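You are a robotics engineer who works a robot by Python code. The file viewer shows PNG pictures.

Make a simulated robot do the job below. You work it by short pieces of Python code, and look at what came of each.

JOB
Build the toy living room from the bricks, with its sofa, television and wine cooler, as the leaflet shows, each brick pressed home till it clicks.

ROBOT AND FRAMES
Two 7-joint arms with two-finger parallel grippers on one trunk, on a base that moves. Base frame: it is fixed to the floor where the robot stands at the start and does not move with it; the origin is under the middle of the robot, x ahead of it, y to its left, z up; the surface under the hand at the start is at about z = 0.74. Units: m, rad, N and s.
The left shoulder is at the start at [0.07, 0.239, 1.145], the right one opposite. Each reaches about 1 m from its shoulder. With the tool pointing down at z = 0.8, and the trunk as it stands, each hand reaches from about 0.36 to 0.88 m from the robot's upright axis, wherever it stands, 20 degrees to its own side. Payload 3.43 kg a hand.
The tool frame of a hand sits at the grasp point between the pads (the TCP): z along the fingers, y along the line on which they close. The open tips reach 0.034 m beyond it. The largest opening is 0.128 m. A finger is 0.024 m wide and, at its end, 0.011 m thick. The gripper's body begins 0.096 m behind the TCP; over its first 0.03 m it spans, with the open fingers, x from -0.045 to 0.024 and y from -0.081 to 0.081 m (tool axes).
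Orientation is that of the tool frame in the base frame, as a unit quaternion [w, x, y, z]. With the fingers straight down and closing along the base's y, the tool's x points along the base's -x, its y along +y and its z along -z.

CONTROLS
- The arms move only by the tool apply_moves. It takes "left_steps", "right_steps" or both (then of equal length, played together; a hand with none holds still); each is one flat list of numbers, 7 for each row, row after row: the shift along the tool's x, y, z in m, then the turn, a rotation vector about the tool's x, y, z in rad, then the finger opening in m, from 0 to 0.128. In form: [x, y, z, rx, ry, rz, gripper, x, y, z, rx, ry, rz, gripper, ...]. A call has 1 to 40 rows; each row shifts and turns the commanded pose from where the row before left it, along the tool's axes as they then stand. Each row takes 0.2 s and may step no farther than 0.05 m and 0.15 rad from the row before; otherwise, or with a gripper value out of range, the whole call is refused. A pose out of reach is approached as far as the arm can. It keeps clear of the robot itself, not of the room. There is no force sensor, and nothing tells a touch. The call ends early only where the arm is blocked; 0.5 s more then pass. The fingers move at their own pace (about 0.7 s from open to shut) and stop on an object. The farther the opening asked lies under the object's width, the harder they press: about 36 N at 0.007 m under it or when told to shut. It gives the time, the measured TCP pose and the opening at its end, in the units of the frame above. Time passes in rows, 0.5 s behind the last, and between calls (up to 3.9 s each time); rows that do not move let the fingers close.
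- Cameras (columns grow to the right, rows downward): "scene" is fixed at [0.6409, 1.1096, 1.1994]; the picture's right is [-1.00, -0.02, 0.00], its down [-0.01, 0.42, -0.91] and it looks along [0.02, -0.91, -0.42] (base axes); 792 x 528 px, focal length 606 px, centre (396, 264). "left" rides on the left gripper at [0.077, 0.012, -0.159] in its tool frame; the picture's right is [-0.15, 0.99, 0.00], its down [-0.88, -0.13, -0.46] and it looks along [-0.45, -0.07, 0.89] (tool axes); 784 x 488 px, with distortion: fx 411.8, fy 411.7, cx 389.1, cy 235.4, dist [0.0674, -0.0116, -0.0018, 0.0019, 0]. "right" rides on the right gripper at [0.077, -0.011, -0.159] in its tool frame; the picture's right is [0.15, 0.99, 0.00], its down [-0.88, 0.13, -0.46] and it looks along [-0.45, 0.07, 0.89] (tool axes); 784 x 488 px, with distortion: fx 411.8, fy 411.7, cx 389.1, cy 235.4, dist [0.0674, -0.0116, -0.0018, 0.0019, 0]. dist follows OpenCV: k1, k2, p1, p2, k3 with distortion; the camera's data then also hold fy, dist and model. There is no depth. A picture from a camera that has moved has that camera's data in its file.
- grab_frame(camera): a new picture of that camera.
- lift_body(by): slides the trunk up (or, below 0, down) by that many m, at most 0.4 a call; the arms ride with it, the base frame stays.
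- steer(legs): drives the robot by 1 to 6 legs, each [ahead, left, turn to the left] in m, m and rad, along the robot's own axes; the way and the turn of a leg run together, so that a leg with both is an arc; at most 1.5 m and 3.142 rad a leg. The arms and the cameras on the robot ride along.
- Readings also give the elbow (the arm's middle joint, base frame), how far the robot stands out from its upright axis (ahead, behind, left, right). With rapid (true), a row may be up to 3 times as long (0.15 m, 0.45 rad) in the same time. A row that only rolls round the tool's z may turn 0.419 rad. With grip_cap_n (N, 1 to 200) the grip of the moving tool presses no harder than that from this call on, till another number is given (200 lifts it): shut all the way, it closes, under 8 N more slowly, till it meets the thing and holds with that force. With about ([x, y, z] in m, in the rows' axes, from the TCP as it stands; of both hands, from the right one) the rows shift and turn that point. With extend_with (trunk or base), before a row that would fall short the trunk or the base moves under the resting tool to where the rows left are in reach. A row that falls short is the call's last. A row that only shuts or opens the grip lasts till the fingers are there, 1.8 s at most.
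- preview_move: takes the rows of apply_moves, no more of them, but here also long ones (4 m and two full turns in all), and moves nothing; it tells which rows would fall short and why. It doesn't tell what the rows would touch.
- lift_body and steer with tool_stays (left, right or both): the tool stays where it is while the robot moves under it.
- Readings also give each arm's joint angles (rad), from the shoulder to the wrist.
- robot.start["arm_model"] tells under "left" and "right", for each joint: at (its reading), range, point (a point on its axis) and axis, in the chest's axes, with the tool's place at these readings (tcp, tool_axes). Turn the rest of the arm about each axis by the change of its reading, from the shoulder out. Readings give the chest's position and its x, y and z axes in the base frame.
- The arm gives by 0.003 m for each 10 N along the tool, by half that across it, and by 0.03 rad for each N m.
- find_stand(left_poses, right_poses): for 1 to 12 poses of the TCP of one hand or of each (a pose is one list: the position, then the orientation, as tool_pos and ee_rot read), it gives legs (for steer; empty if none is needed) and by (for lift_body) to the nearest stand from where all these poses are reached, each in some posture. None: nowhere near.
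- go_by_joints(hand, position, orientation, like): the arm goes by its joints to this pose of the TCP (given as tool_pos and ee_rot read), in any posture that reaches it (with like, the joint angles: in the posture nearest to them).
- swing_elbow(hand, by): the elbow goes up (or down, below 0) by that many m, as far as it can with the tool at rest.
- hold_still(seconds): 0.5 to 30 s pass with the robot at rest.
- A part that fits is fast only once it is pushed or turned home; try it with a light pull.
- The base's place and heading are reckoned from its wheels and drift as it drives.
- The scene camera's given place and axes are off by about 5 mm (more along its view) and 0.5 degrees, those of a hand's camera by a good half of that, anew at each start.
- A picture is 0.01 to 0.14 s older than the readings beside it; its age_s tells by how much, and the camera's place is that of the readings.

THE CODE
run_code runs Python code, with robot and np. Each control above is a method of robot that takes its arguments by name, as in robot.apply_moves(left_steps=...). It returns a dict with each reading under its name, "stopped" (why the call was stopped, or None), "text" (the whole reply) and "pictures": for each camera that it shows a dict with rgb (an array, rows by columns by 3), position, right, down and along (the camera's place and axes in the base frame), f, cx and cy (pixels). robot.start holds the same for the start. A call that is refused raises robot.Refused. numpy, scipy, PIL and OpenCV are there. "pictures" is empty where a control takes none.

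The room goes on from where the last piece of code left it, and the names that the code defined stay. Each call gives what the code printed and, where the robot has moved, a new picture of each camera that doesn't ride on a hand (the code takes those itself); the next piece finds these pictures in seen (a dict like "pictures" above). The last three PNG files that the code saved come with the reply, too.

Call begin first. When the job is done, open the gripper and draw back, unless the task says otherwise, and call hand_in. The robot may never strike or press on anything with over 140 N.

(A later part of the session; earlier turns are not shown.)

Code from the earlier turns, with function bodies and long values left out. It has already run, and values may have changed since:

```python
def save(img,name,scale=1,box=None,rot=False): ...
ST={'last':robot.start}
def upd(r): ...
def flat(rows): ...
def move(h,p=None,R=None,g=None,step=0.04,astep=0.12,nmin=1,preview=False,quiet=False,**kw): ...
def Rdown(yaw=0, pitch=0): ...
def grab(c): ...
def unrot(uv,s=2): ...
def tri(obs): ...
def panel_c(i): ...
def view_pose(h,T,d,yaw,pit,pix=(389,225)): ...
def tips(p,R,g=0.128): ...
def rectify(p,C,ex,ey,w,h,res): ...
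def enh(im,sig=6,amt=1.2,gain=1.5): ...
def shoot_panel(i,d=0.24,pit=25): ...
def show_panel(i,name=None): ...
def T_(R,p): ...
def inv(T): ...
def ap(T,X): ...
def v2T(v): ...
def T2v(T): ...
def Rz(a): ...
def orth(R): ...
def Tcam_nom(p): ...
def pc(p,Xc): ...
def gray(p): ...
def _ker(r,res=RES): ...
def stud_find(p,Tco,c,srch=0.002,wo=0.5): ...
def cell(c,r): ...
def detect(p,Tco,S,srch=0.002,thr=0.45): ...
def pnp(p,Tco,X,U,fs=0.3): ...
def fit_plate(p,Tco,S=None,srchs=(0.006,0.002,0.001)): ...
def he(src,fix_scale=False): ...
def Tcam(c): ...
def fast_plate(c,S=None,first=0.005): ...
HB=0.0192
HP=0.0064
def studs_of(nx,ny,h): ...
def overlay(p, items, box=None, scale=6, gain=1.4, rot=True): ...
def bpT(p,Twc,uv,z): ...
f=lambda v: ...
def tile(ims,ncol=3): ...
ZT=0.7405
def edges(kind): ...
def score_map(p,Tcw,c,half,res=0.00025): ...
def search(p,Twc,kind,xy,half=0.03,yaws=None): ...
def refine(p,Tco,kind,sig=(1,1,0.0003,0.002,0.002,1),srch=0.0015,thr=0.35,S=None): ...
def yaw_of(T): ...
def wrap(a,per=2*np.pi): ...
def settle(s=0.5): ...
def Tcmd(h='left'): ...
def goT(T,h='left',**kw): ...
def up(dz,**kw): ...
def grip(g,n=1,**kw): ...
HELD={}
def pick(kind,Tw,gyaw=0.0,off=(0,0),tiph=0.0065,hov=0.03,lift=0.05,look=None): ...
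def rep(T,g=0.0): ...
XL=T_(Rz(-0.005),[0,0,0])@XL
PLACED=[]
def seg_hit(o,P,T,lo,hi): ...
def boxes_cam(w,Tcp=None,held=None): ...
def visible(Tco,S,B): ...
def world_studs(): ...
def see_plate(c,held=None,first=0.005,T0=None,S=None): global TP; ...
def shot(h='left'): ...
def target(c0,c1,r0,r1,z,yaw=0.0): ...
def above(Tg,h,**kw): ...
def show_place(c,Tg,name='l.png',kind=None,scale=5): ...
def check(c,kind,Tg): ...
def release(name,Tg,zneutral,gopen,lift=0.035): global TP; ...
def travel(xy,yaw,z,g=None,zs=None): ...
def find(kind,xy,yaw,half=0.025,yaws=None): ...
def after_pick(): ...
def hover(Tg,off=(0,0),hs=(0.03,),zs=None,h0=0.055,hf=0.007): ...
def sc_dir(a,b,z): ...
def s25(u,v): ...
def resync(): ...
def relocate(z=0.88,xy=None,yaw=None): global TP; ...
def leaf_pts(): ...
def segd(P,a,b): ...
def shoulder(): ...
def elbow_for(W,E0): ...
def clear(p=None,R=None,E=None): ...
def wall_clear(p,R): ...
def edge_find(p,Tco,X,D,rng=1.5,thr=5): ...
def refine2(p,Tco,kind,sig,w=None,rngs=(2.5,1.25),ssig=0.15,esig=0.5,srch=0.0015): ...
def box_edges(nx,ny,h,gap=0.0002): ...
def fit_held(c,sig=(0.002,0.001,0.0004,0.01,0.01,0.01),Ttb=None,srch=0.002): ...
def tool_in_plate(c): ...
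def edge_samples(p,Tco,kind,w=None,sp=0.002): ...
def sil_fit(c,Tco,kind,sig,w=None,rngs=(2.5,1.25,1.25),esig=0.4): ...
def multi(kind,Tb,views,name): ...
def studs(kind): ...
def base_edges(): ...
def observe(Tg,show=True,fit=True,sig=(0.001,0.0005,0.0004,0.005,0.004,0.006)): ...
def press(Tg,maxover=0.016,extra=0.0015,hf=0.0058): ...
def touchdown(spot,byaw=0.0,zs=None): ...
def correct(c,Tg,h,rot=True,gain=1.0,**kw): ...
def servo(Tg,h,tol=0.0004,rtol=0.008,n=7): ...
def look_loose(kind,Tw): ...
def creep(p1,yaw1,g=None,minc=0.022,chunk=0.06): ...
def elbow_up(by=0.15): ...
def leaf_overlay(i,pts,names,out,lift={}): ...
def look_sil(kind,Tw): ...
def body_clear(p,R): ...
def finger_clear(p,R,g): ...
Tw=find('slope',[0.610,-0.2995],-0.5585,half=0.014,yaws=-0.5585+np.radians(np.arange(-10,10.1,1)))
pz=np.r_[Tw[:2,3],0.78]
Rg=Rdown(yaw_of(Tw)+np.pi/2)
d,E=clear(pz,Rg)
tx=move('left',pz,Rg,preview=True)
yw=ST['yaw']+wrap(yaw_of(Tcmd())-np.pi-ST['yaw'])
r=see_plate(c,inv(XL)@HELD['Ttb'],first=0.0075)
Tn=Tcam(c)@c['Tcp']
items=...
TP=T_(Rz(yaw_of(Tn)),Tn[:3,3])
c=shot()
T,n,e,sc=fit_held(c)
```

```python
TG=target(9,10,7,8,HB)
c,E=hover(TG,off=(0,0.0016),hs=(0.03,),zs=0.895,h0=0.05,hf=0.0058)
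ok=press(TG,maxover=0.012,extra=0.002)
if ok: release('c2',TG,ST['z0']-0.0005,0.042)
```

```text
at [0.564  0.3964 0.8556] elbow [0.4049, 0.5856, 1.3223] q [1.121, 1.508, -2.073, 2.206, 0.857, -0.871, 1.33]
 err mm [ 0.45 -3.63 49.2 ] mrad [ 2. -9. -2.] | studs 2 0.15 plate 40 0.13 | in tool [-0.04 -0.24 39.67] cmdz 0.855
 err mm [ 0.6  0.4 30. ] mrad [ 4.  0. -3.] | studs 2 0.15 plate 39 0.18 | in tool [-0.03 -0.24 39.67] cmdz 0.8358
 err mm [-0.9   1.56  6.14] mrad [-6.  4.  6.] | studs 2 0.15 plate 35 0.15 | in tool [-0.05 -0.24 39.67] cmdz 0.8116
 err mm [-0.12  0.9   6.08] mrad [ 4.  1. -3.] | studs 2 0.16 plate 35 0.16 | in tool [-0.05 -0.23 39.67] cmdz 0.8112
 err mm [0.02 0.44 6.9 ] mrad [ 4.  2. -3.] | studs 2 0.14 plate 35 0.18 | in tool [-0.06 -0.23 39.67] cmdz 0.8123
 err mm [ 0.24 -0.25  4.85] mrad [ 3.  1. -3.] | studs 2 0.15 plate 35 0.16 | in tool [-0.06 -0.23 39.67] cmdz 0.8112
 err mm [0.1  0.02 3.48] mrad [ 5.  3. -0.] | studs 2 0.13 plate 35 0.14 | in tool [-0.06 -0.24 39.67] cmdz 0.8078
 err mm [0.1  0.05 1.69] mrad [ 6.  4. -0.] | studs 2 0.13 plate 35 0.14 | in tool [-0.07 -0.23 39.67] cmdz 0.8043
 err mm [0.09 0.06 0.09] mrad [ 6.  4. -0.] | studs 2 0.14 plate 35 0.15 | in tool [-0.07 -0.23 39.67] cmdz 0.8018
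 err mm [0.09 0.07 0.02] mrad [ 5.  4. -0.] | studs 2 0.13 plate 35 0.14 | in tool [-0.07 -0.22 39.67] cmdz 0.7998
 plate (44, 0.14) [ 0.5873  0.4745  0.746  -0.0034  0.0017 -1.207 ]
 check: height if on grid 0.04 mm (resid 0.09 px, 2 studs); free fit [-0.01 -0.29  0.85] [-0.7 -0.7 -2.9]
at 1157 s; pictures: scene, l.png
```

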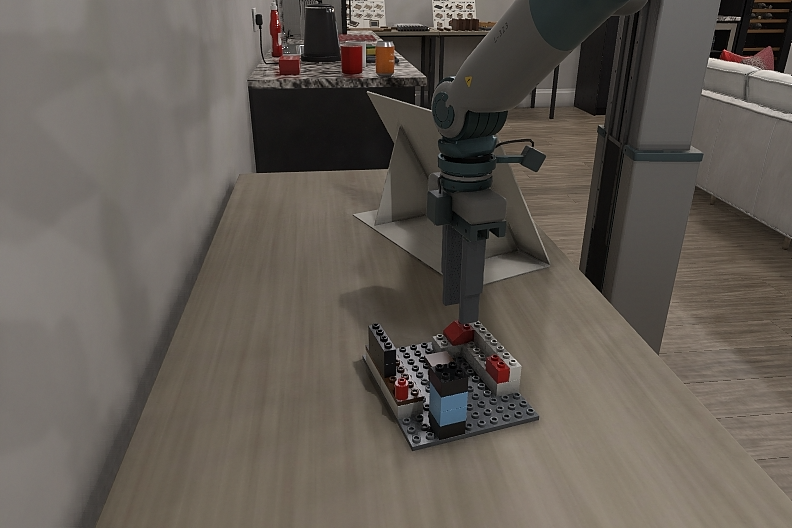

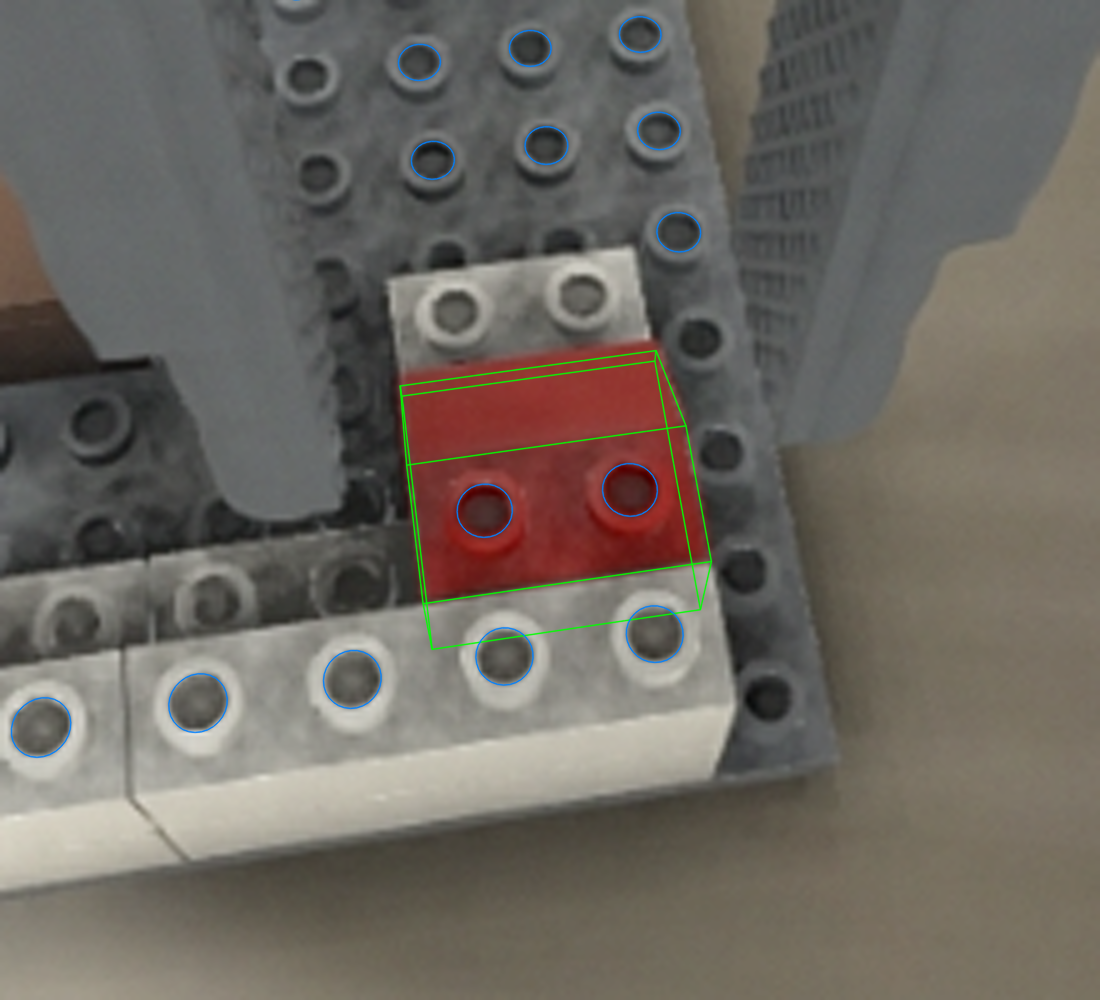

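```python
import inspect
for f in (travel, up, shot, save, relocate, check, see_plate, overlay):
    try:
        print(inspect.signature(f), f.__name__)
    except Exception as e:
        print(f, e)
print(PLACED)
up(0.08)
c=shot()
print(type(c))
```

```text
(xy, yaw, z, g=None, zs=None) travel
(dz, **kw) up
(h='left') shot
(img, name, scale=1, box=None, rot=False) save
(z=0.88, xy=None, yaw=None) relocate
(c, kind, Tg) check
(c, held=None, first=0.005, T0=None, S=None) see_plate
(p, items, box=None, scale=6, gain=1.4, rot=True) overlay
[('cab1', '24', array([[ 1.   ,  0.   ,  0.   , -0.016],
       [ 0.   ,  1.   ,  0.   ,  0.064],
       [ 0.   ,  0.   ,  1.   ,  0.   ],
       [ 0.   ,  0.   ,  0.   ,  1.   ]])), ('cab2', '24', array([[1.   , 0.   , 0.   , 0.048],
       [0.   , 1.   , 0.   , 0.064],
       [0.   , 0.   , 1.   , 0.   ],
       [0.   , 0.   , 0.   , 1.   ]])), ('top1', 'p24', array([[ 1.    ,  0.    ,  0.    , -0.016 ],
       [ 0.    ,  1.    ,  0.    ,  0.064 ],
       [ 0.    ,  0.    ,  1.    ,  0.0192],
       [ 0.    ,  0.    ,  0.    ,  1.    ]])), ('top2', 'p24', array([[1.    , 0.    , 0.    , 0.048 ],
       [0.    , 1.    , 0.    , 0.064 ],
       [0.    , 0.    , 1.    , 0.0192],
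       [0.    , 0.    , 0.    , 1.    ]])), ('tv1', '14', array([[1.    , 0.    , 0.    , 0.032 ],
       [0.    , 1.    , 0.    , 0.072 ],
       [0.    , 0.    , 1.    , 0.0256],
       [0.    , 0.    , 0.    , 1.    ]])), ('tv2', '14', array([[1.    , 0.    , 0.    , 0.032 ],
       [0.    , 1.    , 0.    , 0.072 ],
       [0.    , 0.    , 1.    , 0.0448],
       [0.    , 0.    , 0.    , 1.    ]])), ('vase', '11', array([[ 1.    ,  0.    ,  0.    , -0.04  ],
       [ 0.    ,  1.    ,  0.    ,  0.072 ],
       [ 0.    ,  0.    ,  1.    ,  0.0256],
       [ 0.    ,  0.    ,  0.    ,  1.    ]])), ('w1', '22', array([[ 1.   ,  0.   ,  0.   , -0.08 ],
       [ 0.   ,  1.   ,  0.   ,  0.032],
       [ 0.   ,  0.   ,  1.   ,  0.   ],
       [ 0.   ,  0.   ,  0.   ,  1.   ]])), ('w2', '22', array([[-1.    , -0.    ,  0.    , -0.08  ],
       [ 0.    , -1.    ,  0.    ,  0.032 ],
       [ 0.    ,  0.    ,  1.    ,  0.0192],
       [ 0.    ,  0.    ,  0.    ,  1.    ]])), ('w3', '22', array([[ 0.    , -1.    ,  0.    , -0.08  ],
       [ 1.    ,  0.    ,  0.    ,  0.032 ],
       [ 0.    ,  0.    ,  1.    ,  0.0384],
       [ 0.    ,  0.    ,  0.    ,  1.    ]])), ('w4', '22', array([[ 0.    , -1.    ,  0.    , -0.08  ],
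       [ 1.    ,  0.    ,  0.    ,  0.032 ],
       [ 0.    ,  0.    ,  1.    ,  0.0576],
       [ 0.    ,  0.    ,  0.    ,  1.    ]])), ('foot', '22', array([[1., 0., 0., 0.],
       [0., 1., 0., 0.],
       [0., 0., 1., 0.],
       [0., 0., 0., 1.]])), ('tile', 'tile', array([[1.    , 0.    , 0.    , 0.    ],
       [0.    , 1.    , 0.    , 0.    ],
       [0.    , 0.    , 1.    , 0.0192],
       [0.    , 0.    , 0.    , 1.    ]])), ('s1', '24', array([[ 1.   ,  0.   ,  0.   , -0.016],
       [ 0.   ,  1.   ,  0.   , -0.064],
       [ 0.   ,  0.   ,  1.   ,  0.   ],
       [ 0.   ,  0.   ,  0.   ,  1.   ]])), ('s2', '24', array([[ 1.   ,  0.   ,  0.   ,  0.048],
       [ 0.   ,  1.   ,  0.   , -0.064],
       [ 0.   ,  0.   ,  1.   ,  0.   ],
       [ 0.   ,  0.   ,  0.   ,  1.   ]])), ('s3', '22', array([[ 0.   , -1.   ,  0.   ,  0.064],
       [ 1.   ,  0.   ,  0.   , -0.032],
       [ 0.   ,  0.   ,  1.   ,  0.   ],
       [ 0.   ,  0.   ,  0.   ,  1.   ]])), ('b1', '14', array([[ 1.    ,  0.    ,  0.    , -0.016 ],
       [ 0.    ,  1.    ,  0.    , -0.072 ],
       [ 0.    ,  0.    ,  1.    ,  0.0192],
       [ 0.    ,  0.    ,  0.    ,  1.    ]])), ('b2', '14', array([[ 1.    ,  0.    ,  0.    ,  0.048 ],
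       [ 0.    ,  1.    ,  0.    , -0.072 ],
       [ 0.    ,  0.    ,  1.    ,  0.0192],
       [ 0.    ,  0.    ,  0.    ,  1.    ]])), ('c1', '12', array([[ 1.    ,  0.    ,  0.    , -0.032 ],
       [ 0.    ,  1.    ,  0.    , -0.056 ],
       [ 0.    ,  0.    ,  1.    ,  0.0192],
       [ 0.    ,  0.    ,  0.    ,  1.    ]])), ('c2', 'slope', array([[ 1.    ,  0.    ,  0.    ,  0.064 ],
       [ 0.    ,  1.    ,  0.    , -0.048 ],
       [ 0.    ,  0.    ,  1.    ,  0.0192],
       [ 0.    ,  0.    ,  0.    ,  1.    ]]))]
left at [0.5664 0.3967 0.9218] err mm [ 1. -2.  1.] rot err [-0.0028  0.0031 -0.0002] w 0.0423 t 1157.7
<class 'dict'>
at 1158 s; pictures: scene
```

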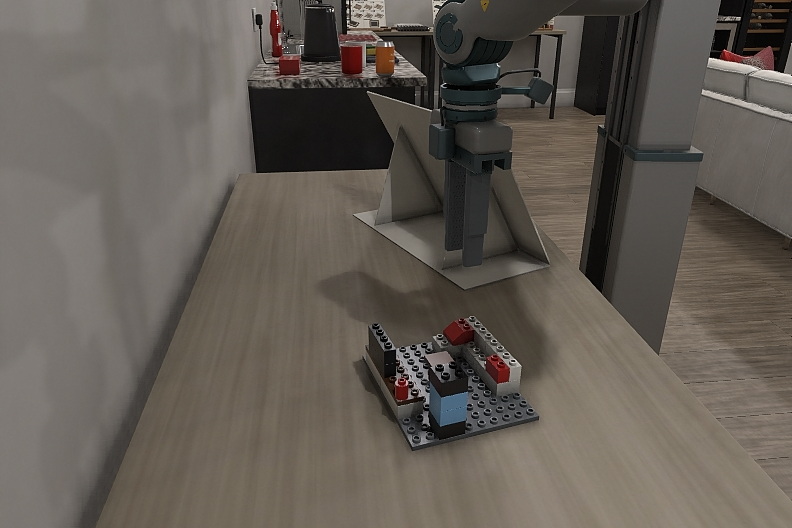

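```python
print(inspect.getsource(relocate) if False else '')
save(seen['scene']['rgb'],'scene_zoom',5,(350,300,560,460))
grip(0.128)
travel([0.575,0.46],0.37,0.92,g=0.128,zs=0.92)
c=shot()
save(c['rgb'],'final1',2,None,rot=True)
```

```text
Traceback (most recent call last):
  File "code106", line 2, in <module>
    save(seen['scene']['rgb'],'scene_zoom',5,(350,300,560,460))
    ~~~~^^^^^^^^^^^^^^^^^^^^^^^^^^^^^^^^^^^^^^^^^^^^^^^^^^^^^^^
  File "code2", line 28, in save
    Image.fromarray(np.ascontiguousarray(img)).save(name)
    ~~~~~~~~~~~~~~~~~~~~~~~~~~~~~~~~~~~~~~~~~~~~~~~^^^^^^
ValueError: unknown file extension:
at 1158 s; pictures: none, as the robot has not moved
```

```python
save(seen['scene']['rgb'],'scene_zoom.png',5,(350,300,560,460))
travel([0.575,0.46],0.37,0.92,g=0.128,zs=0.92)
c=shot()
save(c['rgb'],'final1.png',2,None,rot=True)
```

```text
at [0.5753 0.4581 0.9212] elbow [0.3352, 0.5897, 1.3583] q [1.178, 1.7, -1.895, 2.189, 1.152, -0.974, 0.976]
at 1159 s; pictures: scene, scene_zoom.png, final1.png
```

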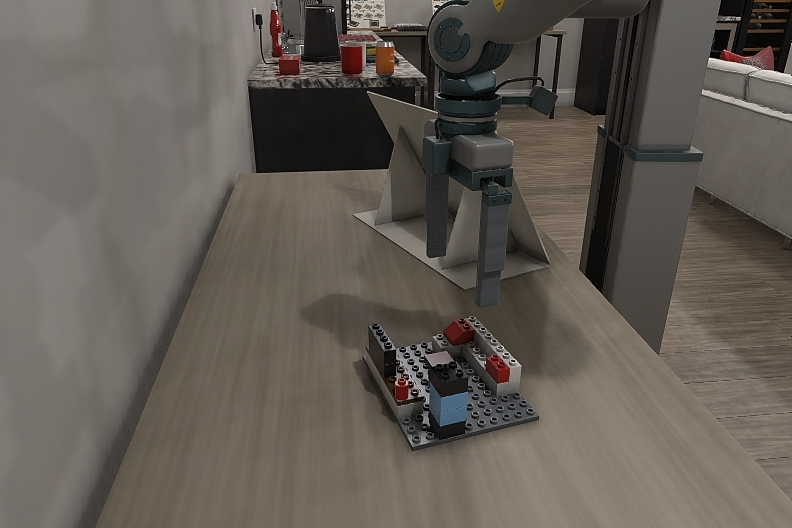

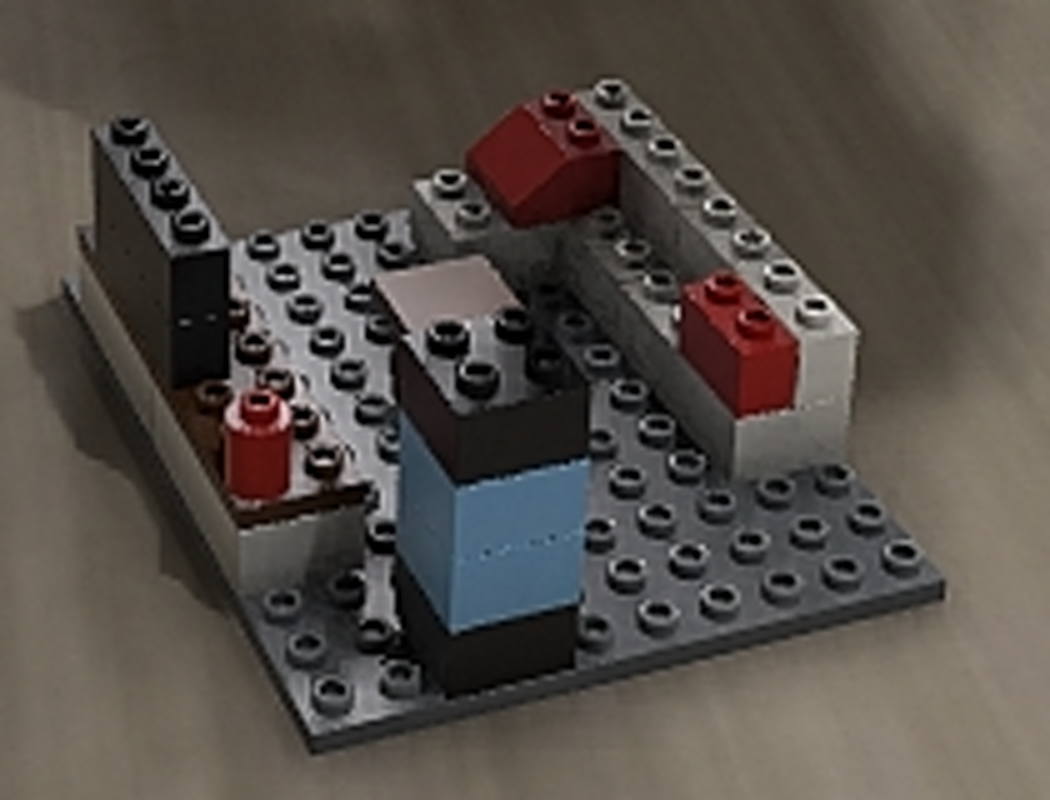

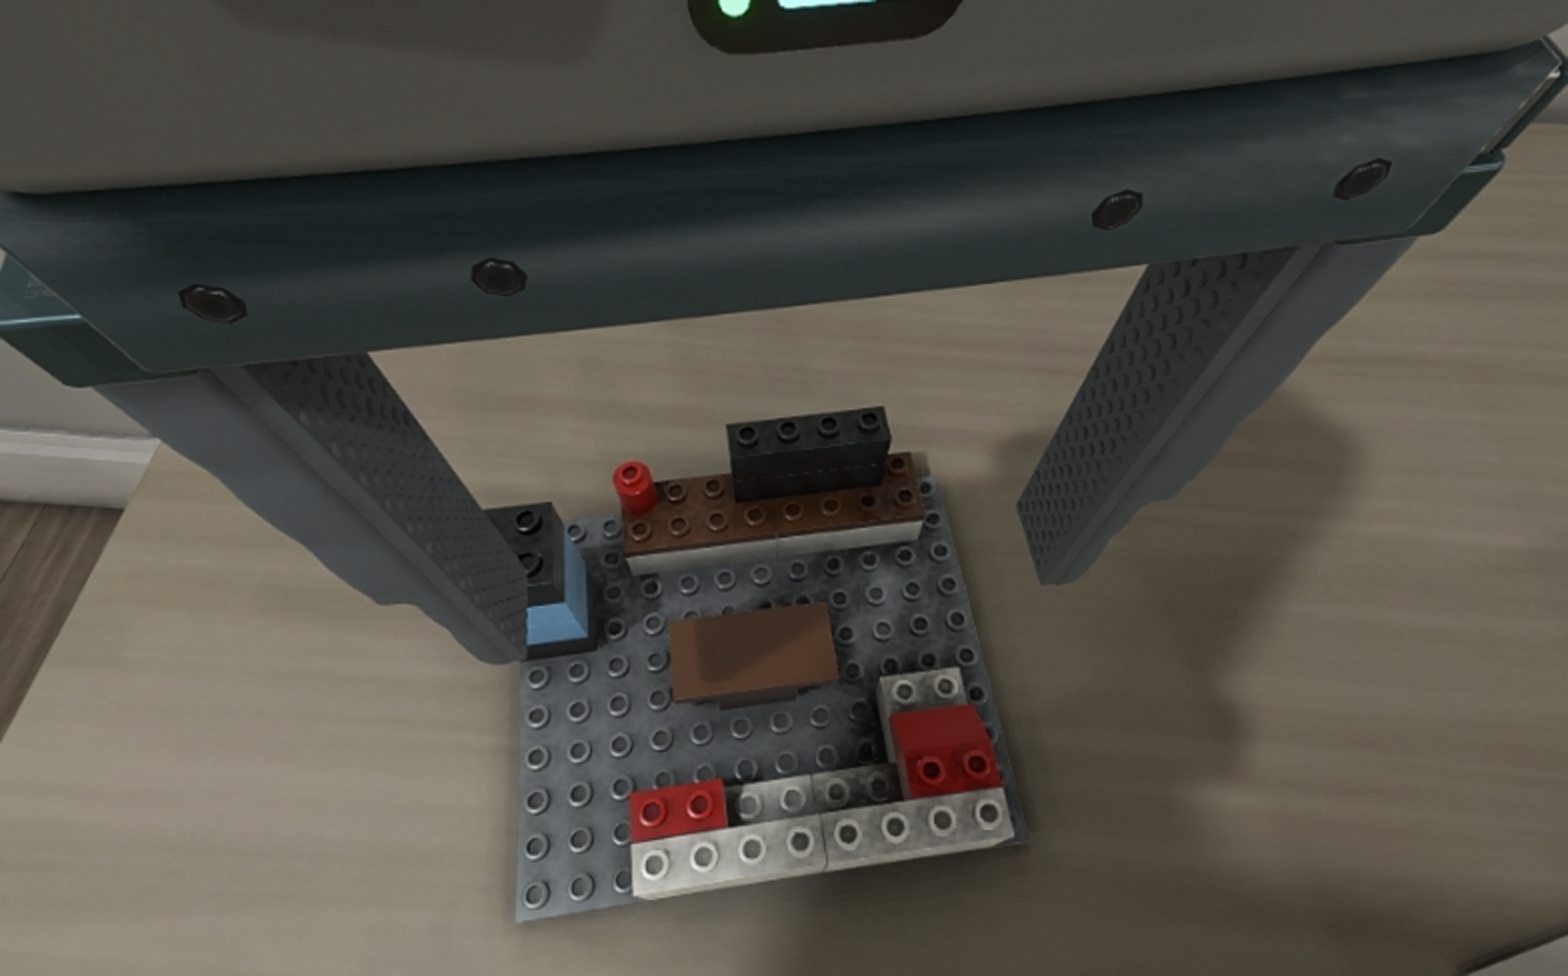

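```python
import os,glob
print(os.getcwd())
for f in sorted(glob.glob('*.png'),key=os.path.getmtime): print(f, end='; ')
print()
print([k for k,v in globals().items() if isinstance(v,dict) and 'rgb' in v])
save(c['rgb'],'final1z.png',5,(250,20,560,300),rot=True)
```

```text
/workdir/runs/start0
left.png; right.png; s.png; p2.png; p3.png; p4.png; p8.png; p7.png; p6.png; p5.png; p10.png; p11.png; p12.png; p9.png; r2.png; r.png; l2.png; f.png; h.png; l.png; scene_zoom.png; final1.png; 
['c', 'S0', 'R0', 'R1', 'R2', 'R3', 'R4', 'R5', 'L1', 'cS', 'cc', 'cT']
at 1159 s; pictures: final1z.png
```

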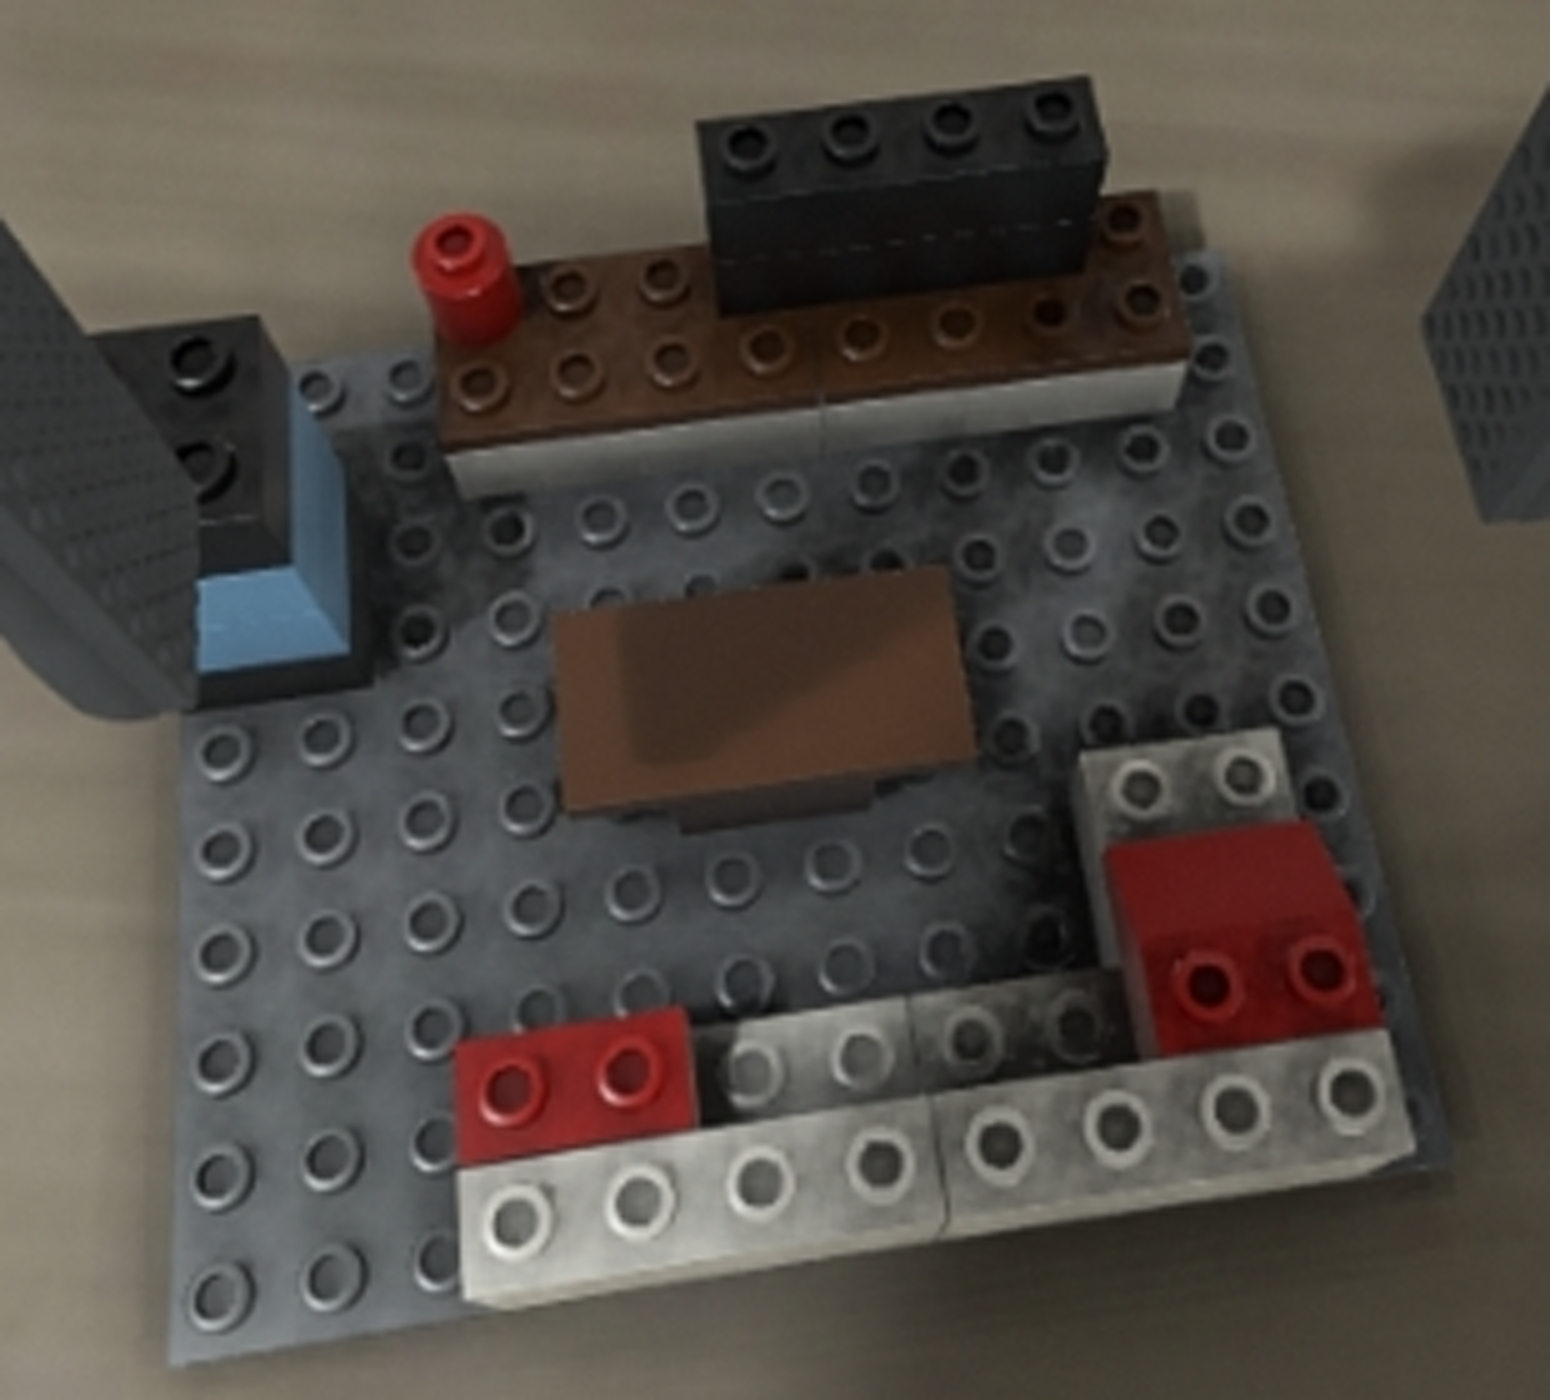

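View /workdir/runs/start0/p12.png

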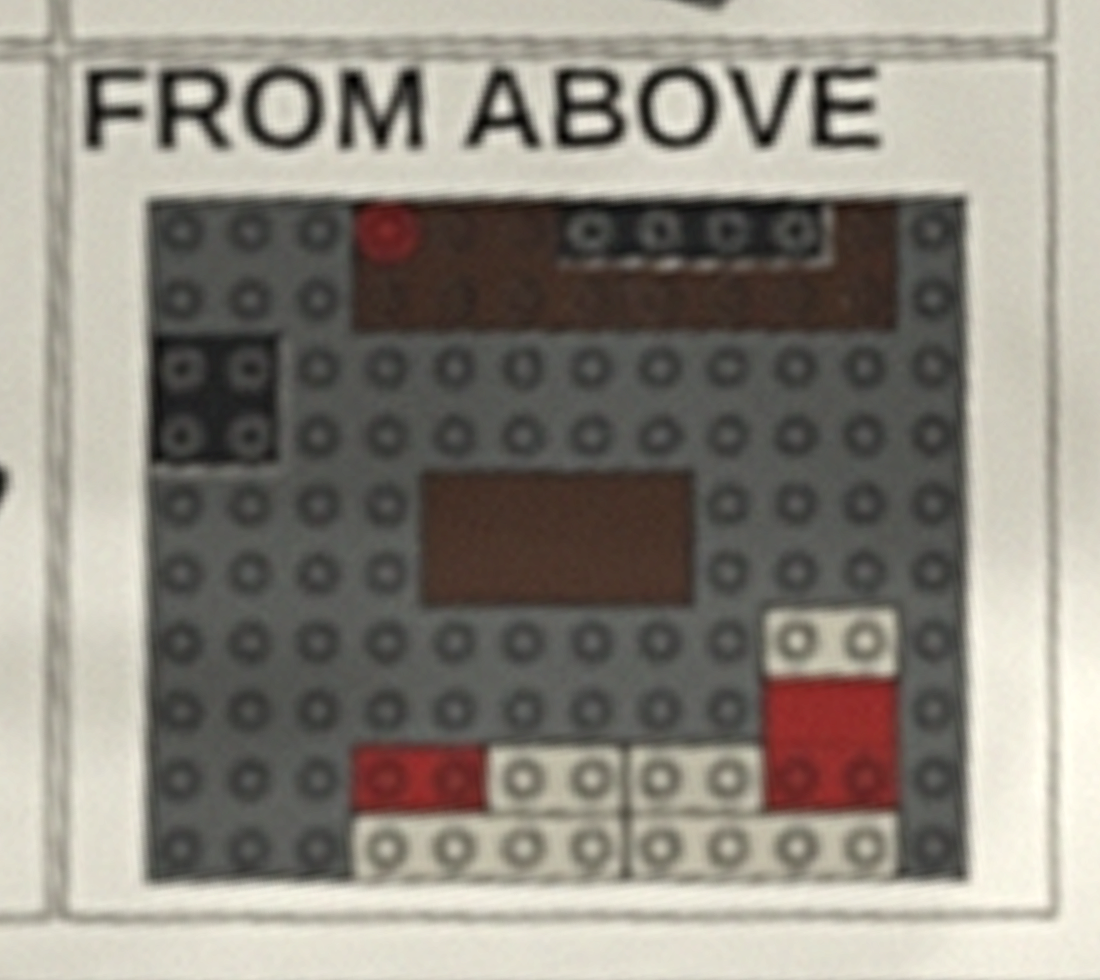

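```python
from PIL import Image
ims=[np.rot90(globals()[k]['rgb'],2) for k in ['R0','R1','R2','R3','R4','R5']]
g=np.vstack([np.hstack(ims[:2]),np.hstack(ims[2:4]),np.hstack(ims[4:6])])
Image.fromarray(np.ascontiguousarray(g)).save('leaf_all.png')
```

```text
at 1159 s; pictures: leaf_all.png
```

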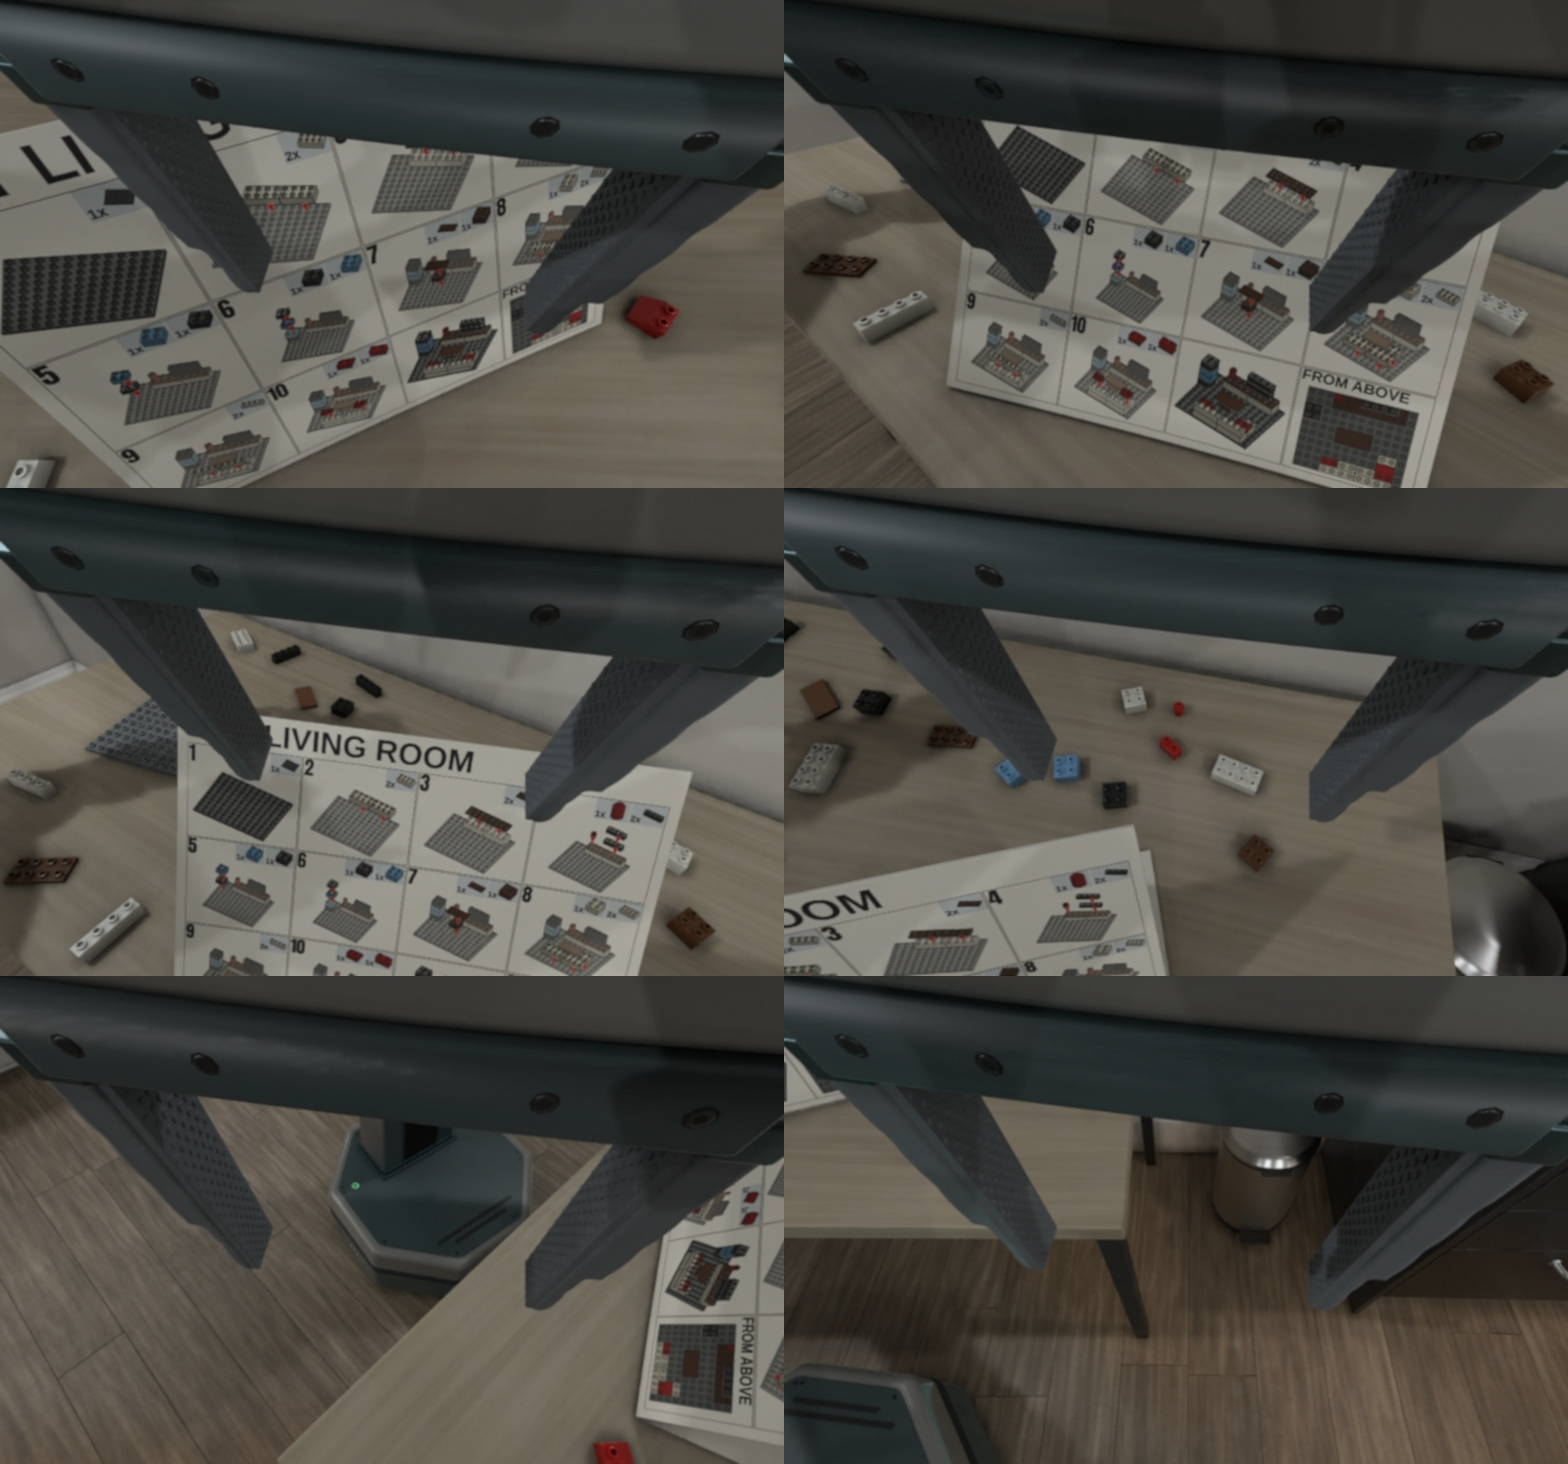

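```python
up(0.08)
travel([0.50,0.55],0.0,1.03,g=0.128,zs=1.0)
c=shot()
save(c['rgb'],'final2.png',2,None,rot=True)
r=robot.hold_still(seconds=2)
s=robot.grab_frame(camera='scene')
save(s['pictures']['scene']['rgb'],'scene_zoom.png',5,(350,300,560,460))
print(r['text'][:1200])
```

```text
left at [0.5747 0.4587 0.9998] err mm [-0.3 -1.3 -0.2] rot err [-0.002  -0.0004  0.002 ] w 0.1282 t 1160.9
 at [0.4999 0.5502 1.0295] elbow [0.1898, 0.5509, 1.4061] q [1.304, 2.068, -1.744, 2.164, 1.45, -1.161, 0.106]
t: 1164.9
left_tool_pos: [0.5001, 0.5502, 1.0295]
left_ee_rot: [0.001, -0.002, 1.0, -0.002]
left_gripper_width: 0.1282
left_joint angles: [1.304, 2.068, -1.744, 2.164, 1.45, -1.159, 0.106]
left_elbow: [0.1888, 0.5541, 1.4018]
right_tool_pos: [0.6379, -0.681, 1.2701]
right_ee_rot: [0.0, 0.291, 0.957, 0.001]
right_gripper_width: 0.1279
right_joint angles: [1.604, 1.726, -1.178, 2.002, -1.389, 1.955, -2.232]
right_elbow: [0.3321, -0.7477, 1.3719]
trunk travel left (down, up): [-0.842, 0.098]
robot x, y, heading: [0.2923, -0.0787, 0.004]
stands out: [0.396, 0.299, 0.709, 0.735]
chest position: [0.2958, -0.0794, 1.3624]
chest axes: [[1.0, 0.0063, -0.0008], [-0.0063, 1.0, 0.0], [0.0008, 0.0, 1.0]]
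at 1165 s; pictures: scene, final2.png, scene_zoom.png
```

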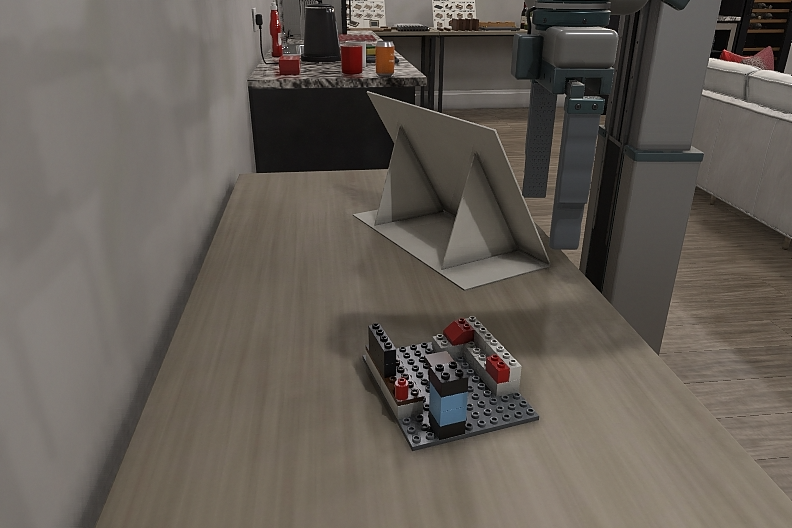

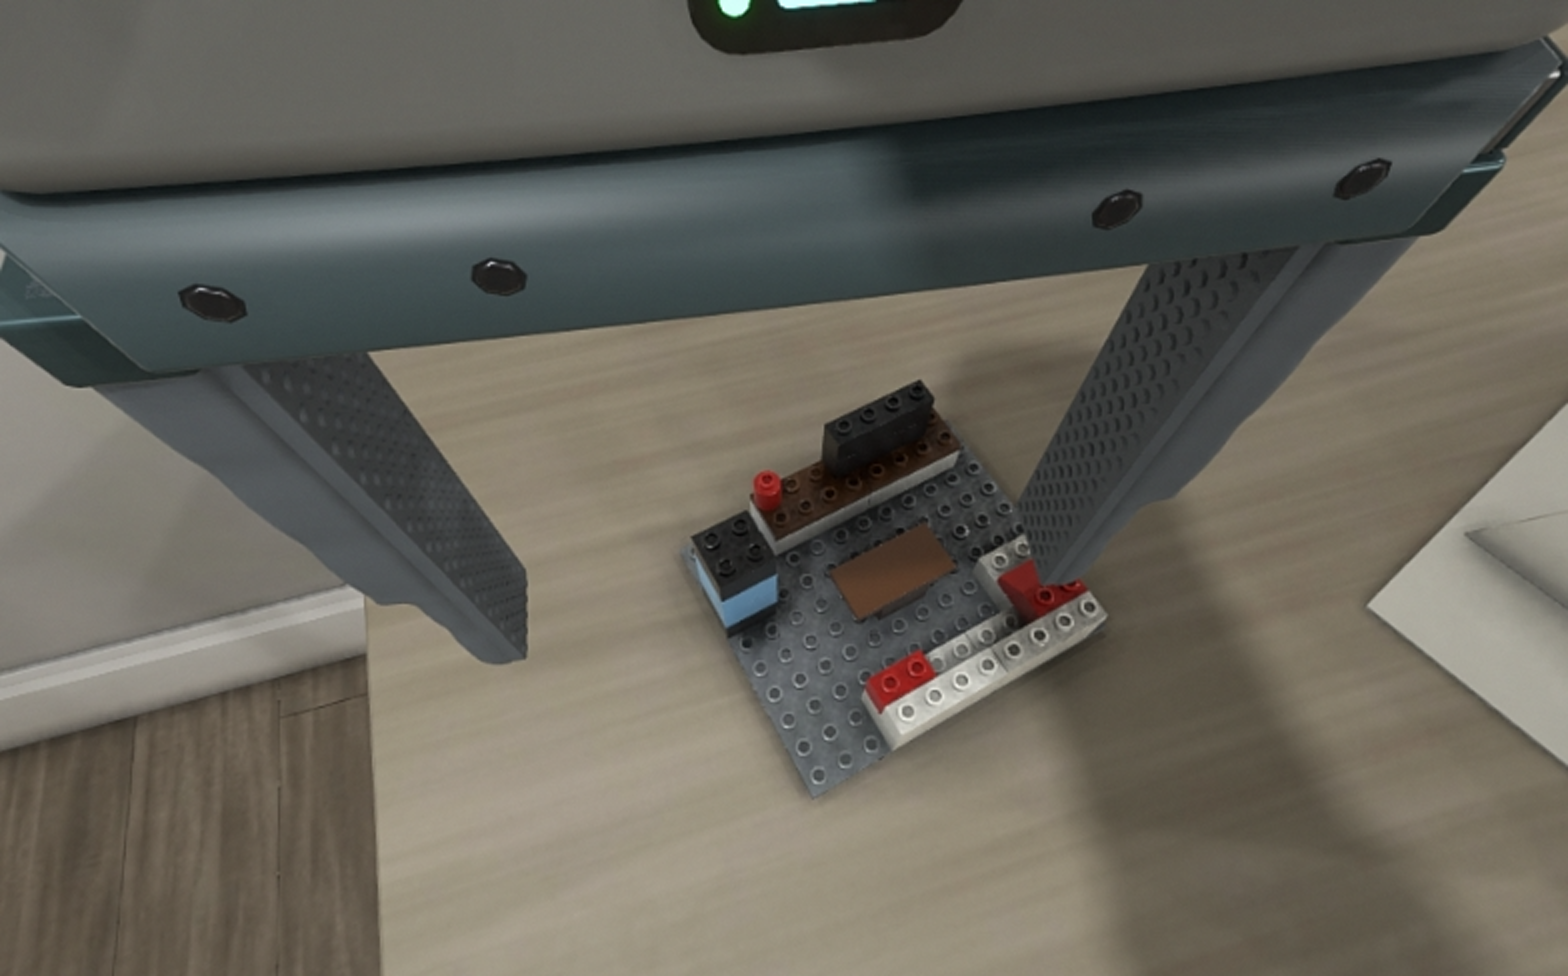

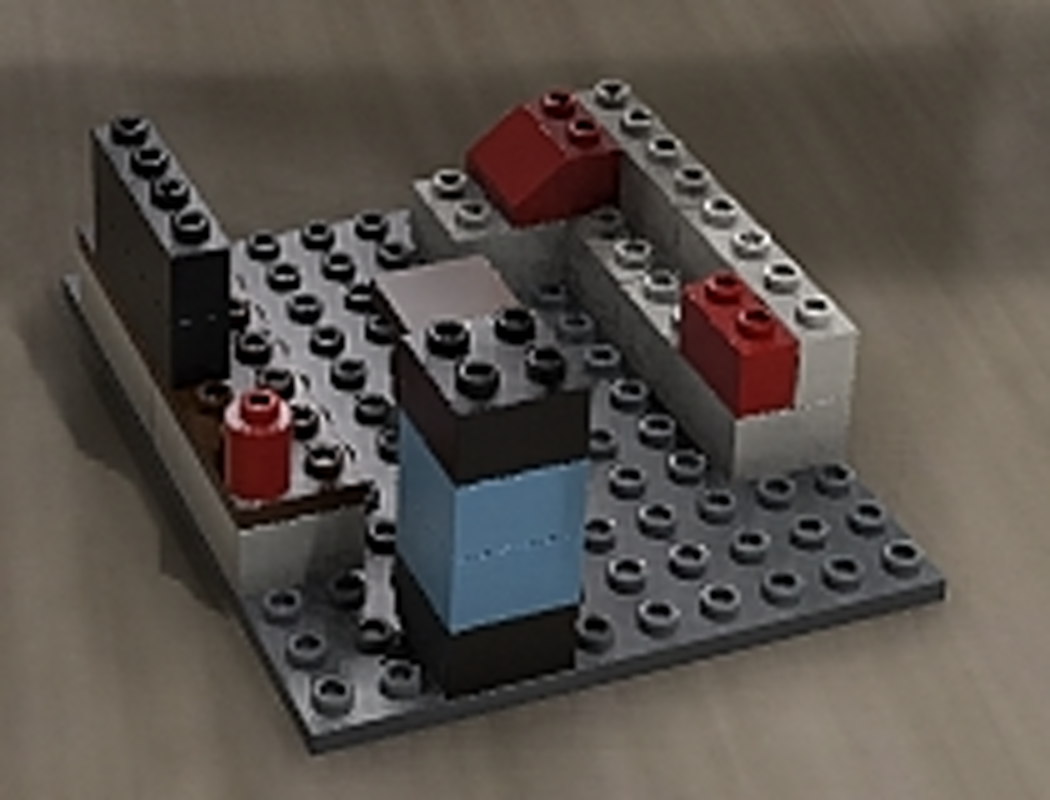

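Request:
hand_in()

```text
Handed in.
```

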